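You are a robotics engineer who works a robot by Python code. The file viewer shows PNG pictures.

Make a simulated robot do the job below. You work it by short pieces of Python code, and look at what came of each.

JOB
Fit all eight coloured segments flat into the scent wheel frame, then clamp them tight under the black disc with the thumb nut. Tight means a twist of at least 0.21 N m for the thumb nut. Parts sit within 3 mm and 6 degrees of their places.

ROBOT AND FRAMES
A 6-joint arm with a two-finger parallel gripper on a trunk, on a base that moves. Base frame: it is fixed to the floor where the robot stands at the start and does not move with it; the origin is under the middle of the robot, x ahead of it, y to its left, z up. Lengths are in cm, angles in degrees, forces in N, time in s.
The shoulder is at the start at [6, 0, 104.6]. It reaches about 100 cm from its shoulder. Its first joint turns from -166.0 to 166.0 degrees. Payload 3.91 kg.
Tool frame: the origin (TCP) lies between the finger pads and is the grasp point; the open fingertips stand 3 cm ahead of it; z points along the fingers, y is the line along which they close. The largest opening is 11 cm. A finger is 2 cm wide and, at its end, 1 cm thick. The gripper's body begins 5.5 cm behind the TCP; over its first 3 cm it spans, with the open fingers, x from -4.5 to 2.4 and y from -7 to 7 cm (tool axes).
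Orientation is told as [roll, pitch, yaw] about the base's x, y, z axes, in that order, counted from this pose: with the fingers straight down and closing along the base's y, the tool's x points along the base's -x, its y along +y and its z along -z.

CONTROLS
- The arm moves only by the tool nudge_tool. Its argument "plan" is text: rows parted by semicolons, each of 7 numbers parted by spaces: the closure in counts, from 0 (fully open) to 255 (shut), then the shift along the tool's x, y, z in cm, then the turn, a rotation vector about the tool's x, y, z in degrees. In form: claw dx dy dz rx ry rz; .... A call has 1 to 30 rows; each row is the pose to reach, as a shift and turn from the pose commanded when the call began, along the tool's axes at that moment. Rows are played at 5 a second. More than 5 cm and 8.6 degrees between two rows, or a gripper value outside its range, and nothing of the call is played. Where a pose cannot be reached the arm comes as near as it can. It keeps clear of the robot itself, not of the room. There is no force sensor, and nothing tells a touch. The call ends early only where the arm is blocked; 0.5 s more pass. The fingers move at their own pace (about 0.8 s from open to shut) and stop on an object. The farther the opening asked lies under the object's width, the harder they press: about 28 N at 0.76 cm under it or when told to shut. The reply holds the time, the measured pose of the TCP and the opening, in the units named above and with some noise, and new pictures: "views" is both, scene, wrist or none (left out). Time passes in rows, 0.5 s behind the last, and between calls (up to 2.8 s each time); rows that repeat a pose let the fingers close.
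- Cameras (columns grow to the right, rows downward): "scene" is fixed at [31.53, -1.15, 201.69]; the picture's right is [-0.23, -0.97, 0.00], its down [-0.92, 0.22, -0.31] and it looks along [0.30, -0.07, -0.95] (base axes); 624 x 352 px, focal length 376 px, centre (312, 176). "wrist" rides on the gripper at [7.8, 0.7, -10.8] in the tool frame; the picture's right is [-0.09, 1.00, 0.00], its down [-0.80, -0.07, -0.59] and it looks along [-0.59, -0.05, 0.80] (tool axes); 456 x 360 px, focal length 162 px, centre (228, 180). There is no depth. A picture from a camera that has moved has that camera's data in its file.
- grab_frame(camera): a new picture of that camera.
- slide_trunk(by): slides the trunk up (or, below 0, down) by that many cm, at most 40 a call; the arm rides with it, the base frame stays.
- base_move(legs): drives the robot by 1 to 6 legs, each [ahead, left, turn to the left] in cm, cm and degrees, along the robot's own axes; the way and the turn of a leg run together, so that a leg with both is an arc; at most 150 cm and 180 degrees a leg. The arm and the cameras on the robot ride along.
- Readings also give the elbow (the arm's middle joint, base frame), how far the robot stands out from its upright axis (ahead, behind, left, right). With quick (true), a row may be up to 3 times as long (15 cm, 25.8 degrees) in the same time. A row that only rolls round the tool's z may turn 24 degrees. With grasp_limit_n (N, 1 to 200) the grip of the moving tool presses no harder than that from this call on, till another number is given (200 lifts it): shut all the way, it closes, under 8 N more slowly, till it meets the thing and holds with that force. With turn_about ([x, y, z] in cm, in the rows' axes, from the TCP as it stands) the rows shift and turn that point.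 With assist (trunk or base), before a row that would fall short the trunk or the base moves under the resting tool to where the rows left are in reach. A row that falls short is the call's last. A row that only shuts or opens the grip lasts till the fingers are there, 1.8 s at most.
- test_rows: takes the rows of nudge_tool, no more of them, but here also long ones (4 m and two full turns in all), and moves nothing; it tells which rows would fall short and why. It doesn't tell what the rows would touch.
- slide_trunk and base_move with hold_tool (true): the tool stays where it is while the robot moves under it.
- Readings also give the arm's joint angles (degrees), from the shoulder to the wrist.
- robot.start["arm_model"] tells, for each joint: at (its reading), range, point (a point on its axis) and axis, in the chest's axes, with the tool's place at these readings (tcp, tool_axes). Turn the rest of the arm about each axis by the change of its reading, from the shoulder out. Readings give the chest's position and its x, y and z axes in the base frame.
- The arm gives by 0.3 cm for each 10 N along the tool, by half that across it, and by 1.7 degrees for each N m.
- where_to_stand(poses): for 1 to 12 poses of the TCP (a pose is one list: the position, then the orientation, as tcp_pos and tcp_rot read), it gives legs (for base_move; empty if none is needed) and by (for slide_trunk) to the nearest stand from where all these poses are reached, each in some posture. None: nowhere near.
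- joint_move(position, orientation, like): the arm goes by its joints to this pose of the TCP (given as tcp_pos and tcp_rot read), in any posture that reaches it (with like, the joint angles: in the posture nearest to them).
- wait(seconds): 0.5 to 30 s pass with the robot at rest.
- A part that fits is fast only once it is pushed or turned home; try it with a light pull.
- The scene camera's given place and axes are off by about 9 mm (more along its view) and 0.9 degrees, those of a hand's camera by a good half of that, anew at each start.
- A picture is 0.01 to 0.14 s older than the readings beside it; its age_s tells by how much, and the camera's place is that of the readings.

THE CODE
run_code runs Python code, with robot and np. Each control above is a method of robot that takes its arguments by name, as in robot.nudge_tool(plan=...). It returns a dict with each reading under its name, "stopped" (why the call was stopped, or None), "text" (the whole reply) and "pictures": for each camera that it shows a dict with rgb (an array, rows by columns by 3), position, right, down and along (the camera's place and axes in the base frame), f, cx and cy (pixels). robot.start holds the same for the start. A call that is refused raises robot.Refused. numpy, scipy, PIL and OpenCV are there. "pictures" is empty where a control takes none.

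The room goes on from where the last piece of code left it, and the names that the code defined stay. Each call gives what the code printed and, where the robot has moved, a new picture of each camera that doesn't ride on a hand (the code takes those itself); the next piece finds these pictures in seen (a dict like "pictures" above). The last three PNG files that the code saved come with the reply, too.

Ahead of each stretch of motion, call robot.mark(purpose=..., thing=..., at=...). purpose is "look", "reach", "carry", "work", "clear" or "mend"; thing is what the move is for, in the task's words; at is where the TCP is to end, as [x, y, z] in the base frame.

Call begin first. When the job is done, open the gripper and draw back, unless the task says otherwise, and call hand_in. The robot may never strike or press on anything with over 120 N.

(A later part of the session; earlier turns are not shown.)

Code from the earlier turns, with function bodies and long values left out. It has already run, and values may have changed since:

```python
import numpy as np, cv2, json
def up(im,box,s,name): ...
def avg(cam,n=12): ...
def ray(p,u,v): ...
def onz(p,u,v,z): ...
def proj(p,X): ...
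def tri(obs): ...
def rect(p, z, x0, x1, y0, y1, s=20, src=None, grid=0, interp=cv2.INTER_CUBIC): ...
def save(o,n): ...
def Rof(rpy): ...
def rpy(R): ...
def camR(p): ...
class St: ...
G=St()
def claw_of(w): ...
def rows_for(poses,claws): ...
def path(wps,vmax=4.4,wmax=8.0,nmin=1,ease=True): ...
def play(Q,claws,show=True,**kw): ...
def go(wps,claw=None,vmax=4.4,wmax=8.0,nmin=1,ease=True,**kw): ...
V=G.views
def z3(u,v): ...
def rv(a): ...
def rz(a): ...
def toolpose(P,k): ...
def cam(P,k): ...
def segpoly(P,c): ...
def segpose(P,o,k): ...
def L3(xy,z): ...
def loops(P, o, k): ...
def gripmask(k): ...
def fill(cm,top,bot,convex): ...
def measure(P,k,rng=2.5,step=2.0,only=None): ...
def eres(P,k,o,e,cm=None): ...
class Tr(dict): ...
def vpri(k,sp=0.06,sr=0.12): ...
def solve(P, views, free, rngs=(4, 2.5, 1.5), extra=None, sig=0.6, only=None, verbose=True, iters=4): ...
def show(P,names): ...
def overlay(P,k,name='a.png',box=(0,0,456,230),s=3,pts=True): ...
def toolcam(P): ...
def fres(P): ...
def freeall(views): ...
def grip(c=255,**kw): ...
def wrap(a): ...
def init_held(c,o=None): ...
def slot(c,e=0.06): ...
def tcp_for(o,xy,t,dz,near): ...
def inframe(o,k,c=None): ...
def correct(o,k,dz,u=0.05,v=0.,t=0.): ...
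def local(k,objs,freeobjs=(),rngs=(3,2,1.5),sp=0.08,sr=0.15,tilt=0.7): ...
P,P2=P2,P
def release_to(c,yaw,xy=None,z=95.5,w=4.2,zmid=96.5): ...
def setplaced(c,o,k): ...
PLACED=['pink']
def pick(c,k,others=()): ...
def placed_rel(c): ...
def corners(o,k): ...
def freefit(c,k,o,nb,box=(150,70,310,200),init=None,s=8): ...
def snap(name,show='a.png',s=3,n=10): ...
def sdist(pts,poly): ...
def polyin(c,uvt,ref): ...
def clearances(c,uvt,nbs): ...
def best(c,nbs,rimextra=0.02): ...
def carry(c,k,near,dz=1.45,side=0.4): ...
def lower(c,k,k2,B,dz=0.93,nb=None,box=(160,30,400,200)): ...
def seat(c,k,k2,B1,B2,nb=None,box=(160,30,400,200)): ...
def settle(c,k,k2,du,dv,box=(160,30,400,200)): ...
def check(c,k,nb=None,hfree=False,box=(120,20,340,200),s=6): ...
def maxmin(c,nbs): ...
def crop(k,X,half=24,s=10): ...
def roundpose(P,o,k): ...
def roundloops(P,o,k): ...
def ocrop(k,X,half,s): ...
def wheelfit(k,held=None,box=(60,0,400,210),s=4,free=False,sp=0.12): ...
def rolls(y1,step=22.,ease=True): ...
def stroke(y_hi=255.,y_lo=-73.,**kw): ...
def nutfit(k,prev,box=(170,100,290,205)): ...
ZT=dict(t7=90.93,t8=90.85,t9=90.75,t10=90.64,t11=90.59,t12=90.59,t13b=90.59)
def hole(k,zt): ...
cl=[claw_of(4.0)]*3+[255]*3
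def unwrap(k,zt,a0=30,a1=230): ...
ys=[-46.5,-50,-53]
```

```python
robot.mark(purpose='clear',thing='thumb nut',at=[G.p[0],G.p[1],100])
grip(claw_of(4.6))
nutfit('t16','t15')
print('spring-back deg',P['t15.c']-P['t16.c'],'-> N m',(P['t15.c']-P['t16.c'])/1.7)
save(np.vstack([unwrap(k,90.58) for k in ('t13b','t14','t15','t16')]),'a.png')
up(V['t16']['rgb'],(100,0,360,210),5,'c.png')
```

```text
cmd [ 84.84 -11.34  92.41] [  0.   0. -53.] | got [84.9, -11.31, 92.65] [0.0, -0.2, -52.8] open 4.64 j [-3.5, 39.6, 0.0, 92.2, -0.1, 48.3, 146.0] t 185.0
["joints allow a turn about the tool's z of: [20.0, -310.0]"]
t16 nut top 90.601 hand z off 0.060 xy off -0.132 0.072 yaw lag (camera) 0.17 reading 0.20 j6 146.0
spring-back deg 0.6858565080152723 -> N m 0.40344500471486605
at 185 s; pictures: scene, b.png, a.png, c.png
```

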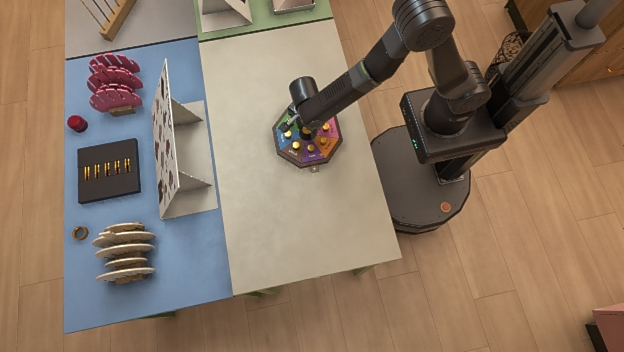

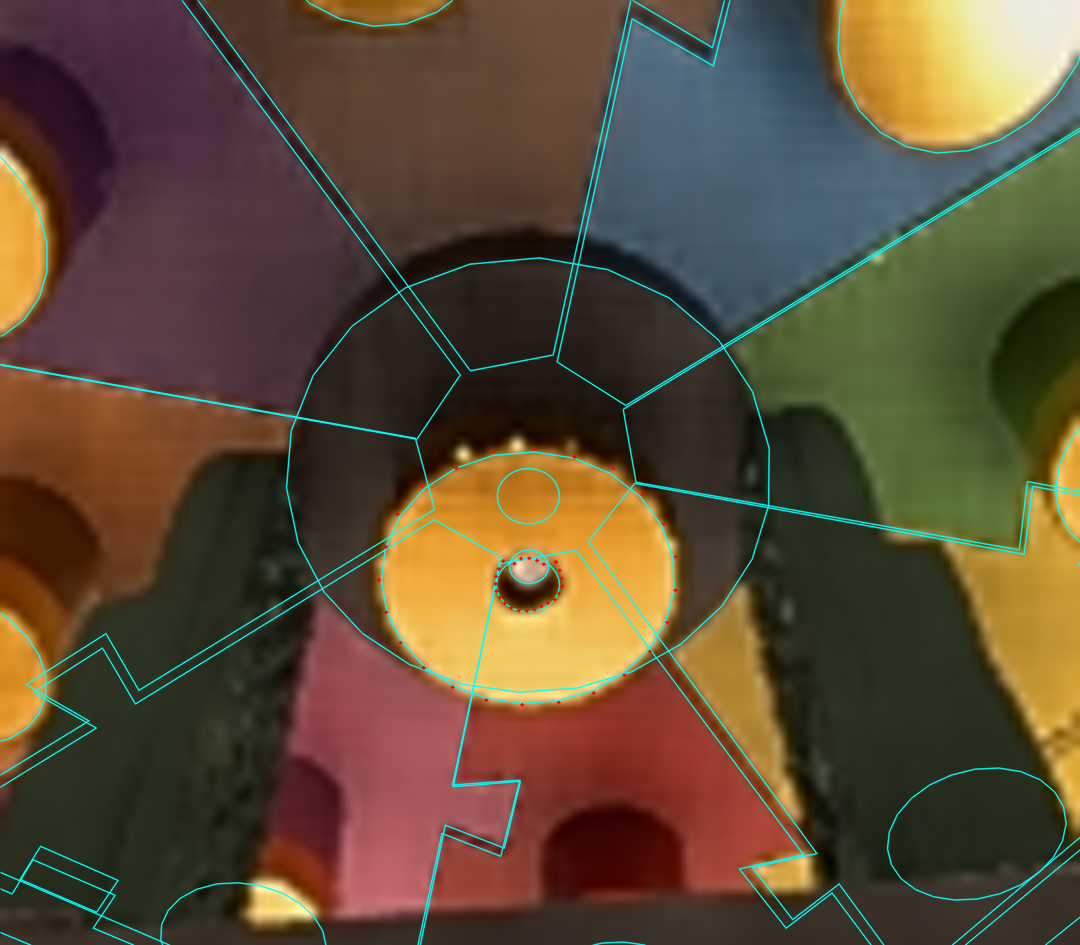

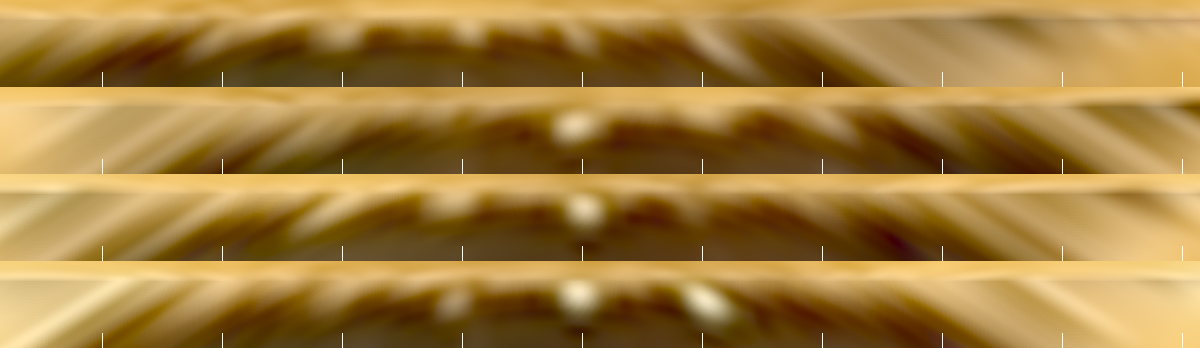

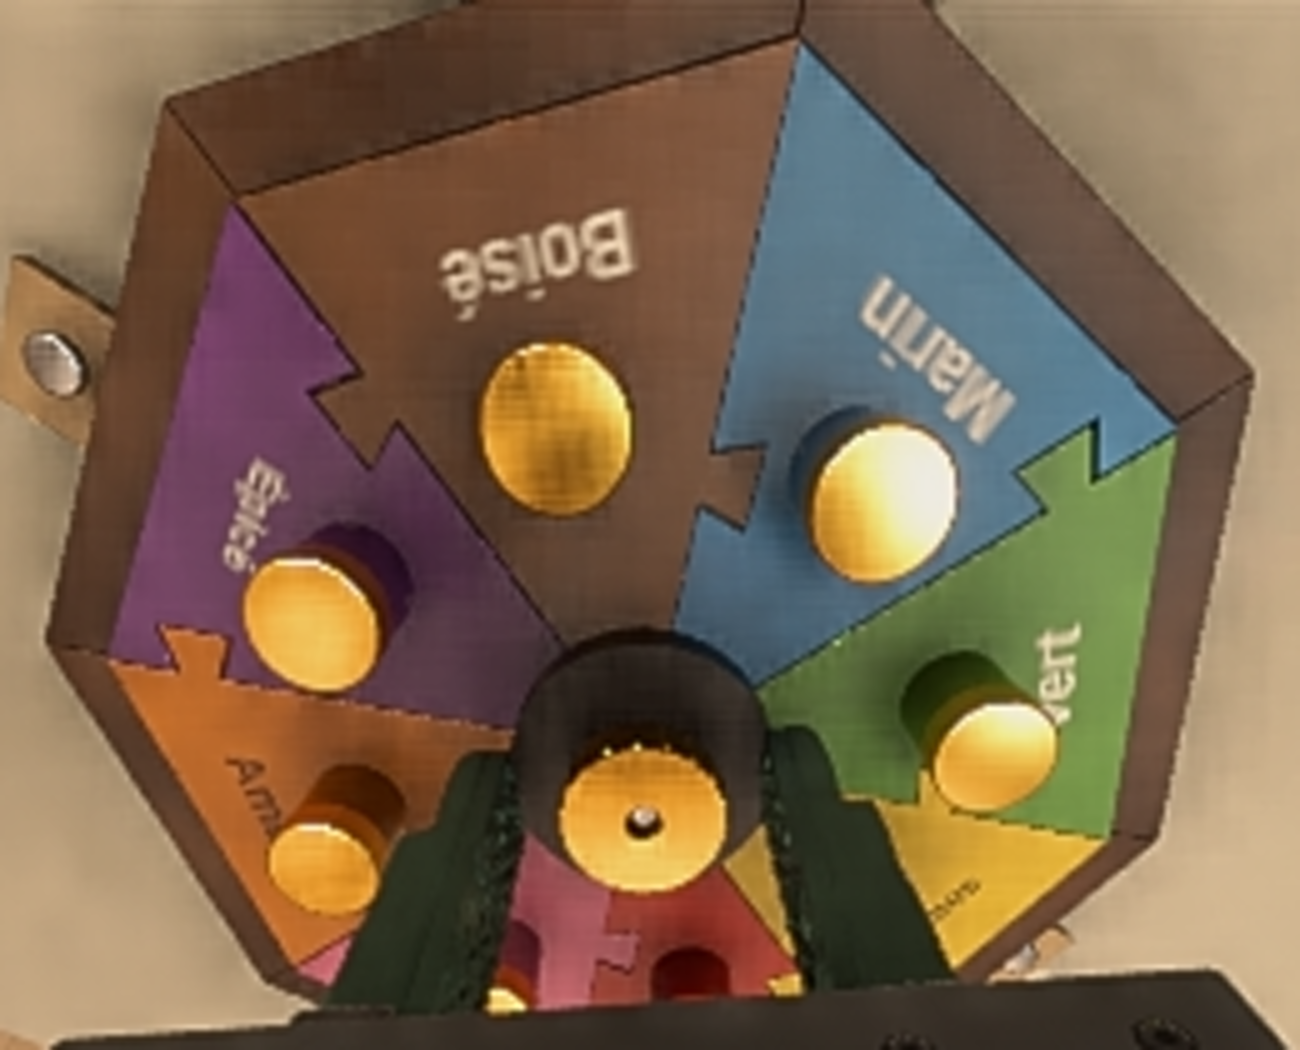

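```python
p0=G.p.copy()
robot.mark(purpose='clear',thing='thumb nut',at=[86,-20,110])
Q=path([[p0[0],p0[1],96.5,-53],[85.3,-13.5,103,-38],[86,-20,110,-10]])
play(Q,[claw_of(4.6) if q[2]<96 else 0 for q in Q])
snap('end')
V['end']['objs']=['frame']+[x+':p' for x in PLACED]+['nut:p','disc:p']
P['nut:p.x'],P['nut:p.y'],P['nut:p.z']=P['F.x'],P['F.y'],90.52
for k in ('d5',): V[k]['objs']=['frame']+[x+':p' for x in PLACED]+['disc:h']
vs=['d5','t6','t16','end']; fr={}
for k in vs: fr.update({k+'.'+a:(None,0.1 if a in 'xyz' else 0.2) for a in 'xyzabc'})
for x in PLACED:
    o=x+':p'; fr.update({o+'.x':(None,.1),o+'.y':(None,.1),o+'.t':(None,.5),o+'.z':(0,.2),o+'.a':(0,2),o+'.b':(0,2)})
fr.update({'nut:p.z':(None,.2),'disc:p.z':(None,.2)})
solve(P,vs,fr,rngs=(3,2,1.5),verbose=False)
for x in PLACED: print(x,(placed_rel(x)-[0.1,0,0]).round(2),'dz %.2f tilt %.1f %.1f'%(P[x+':p.z'],P[x+':p.a'],P[x+':p.b']))
show(P,['nut:p.z','disc:p.z'])
up(V['end']['rgb'],(230,40,400,190),7,'b.png')
S1=avg('scene',12); up(S1['rgb'],(255,85,360,185),10,'c.png')
```

```text
cmd [ 86. -20. 110.] [  0.   0. -10.] | got [86.22, -20.01, 110.18] [0.2, 0.0, -9.8] open 11.0 j [-2.2, 14.8, 0.0, 94.7, 0.1, 70.2, 101.4] t 187.8
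["joints allow a turn about the tool's z of: [70.0, -270.0]"]
pink [ 0.01 -0.04  0.07] dz -0.01 tilt 0.0 0.1
red [-0.03 -0.1   0.22] dz 0.14 tilt 1.3 0.6
yellow [-0.07 -0.07 -0.3 ] dz 0.01 tilt 0.1 -0.2
green [-0.08 -0.05 -0.16] dz 0.09 tilt -0.8 -0.4
blue [-0.07 -0.06 -0.03] dz 0.10 tilt 0.0 -0.1
brown [-0.04 -0.08 -0.08] dz 0.10 tilt -0.1 -0.0
purple [-0.02  0.01 -0.06] dz 0.04 tilt -0.1 0.2
orange [-0.01 -0.07  0.17] dz -0.00 tilt -0.3 -0.1
nut:p.z=90.721±0.046; disc:p.z=88.834±0.094
at 188 s; pictures: scene, a.png, b.png, c.png
```

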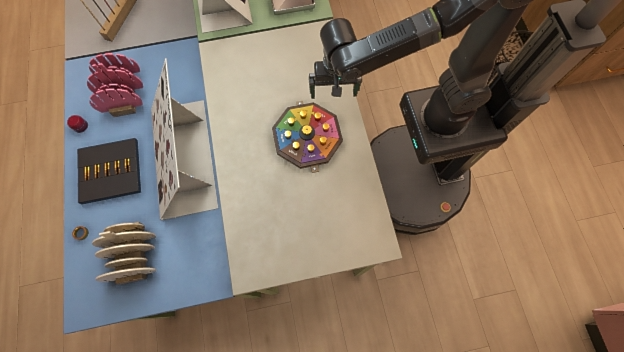

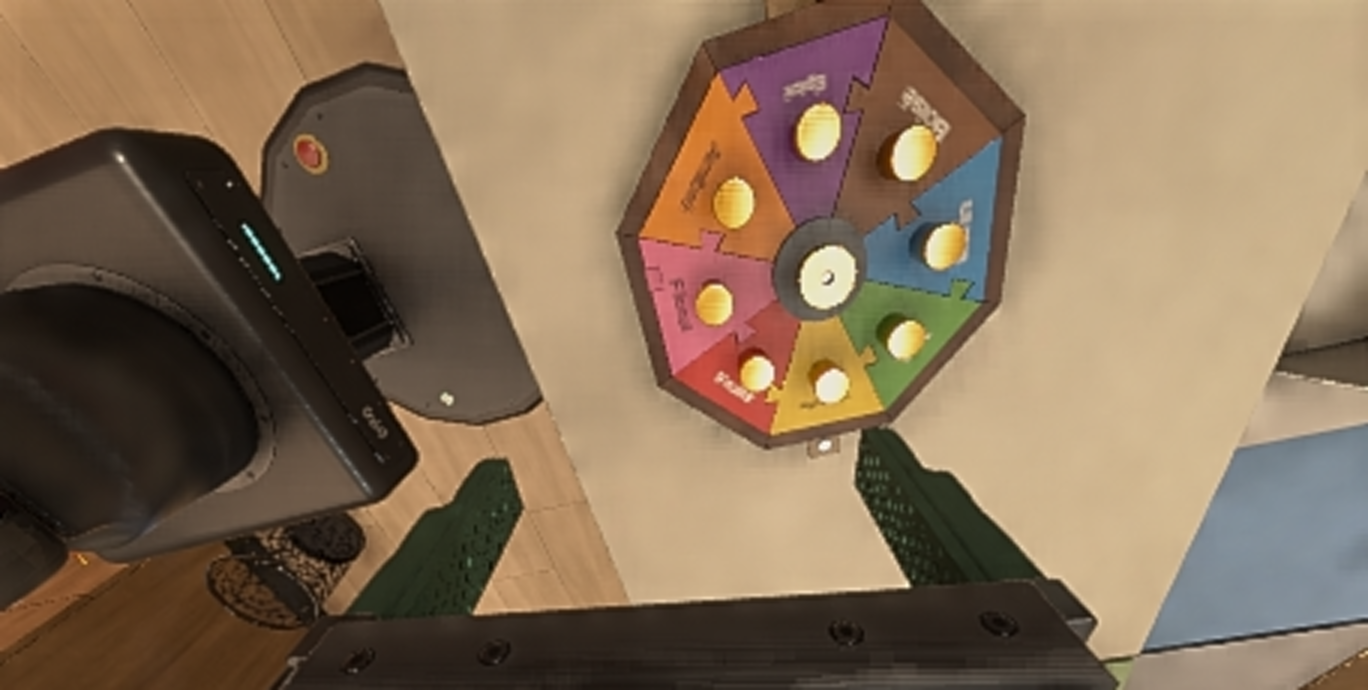

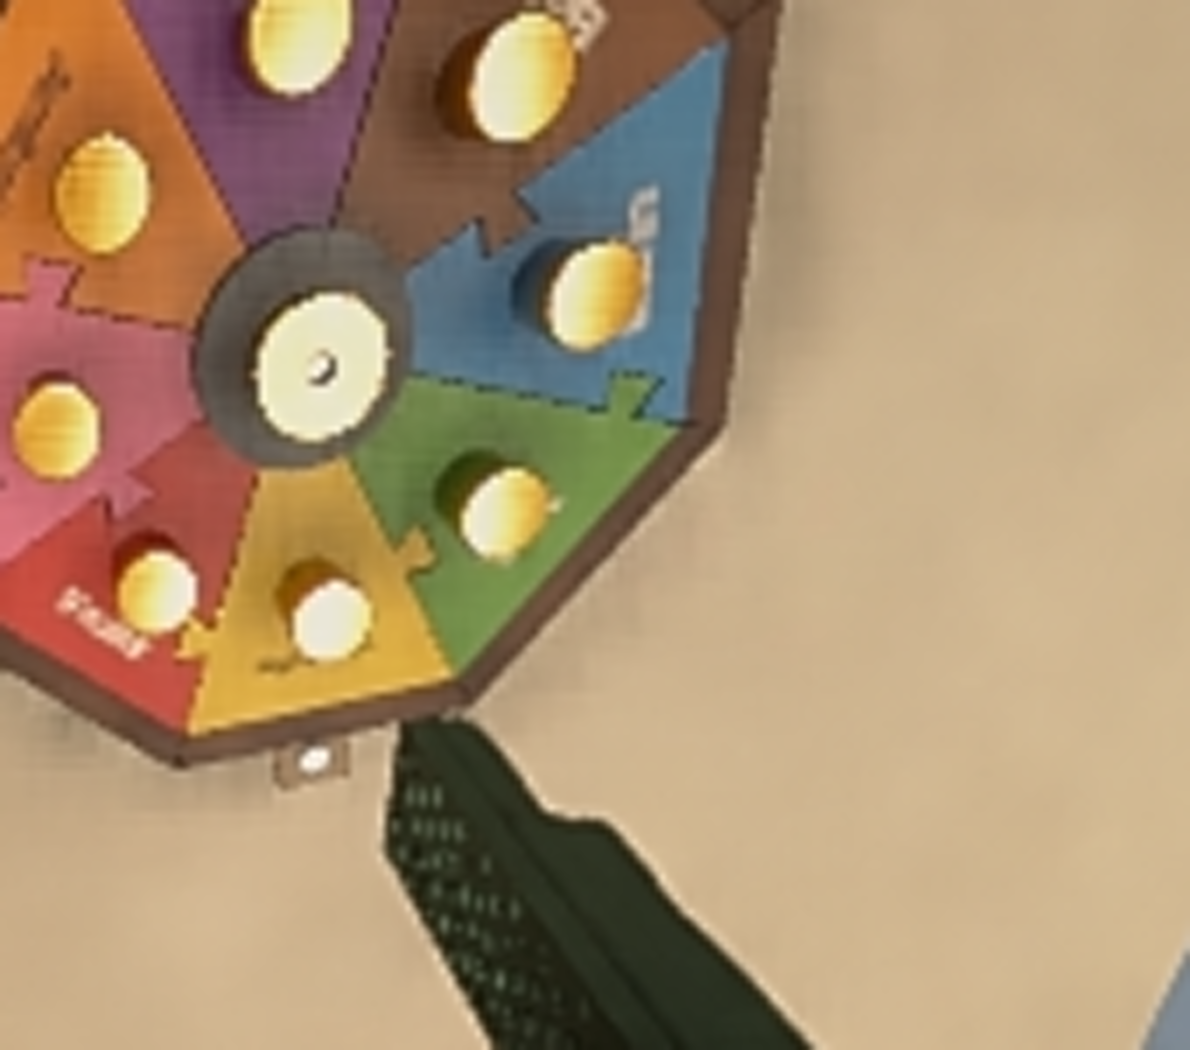

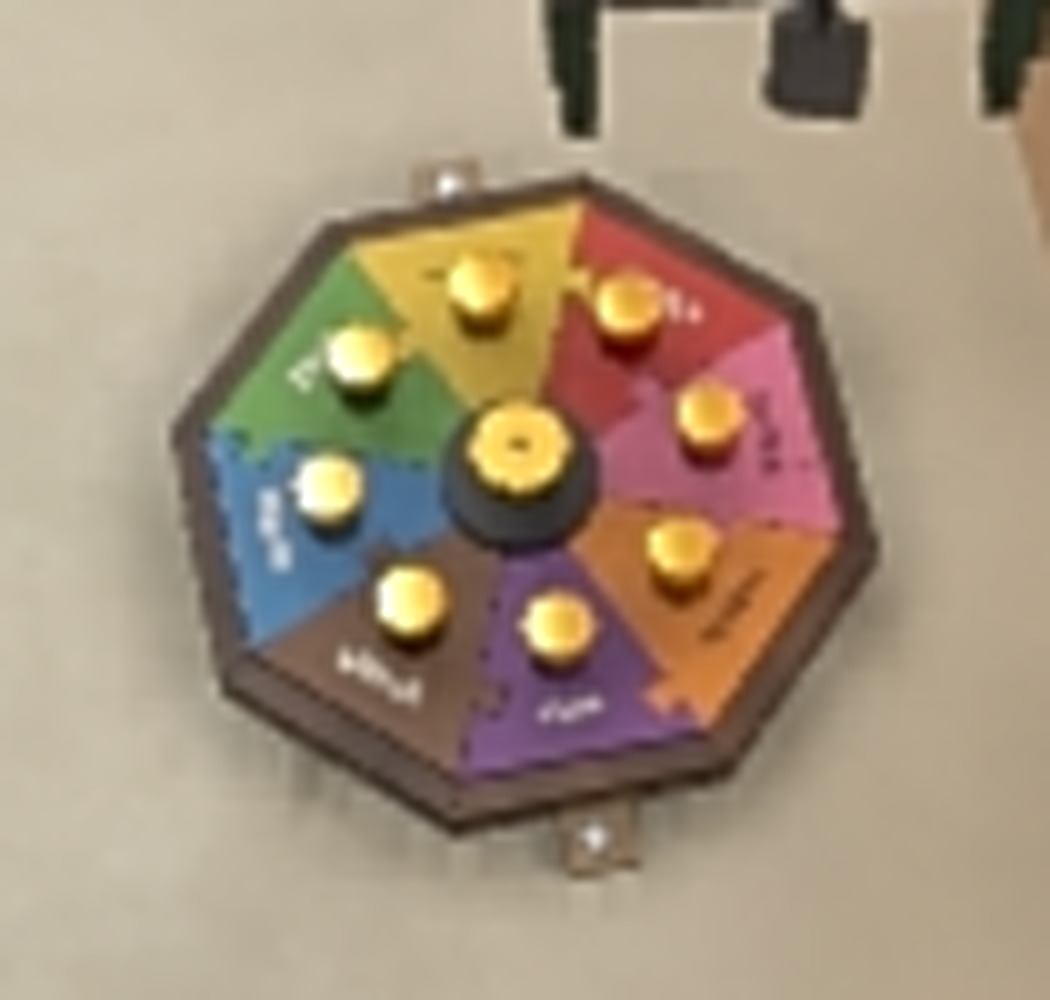

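```python
def crop2(k,X,half,s):
    u,v=proj(cam(P,k),np.array(X)); u=int(np.clip(u,half,456-half)); v=int(np.clip(v,half,360-half))
    return cv2.resize(V[k]['rgb'][v-half:v+half,u-half:u+half],None,fx=s,fy=s,interpolation=cv2.INTER_CUBIC)
X=[P['F.x']+2,P['F.y']-2,87.9]
save(np.vstack([np.hstack([crop2(k,X,36,6) for k in ('d1','p5','n5')]),np.hstack([crop2(k,X,36,6) for k in ('g6','t4','end')])]),'a.png')
```

```text
at 188 s; pictures: a.png
```

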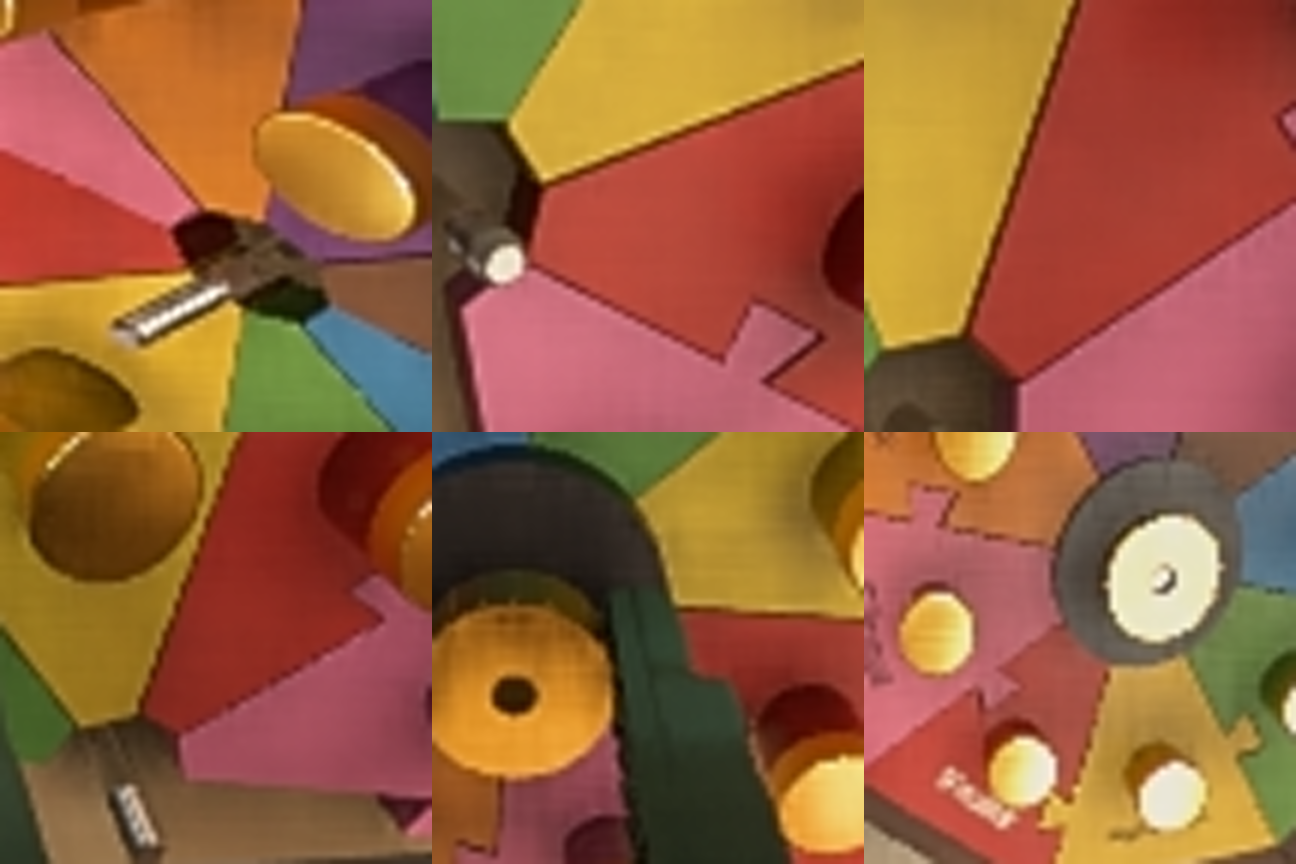

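Request:
hand_in()

```text
Handed in.
```

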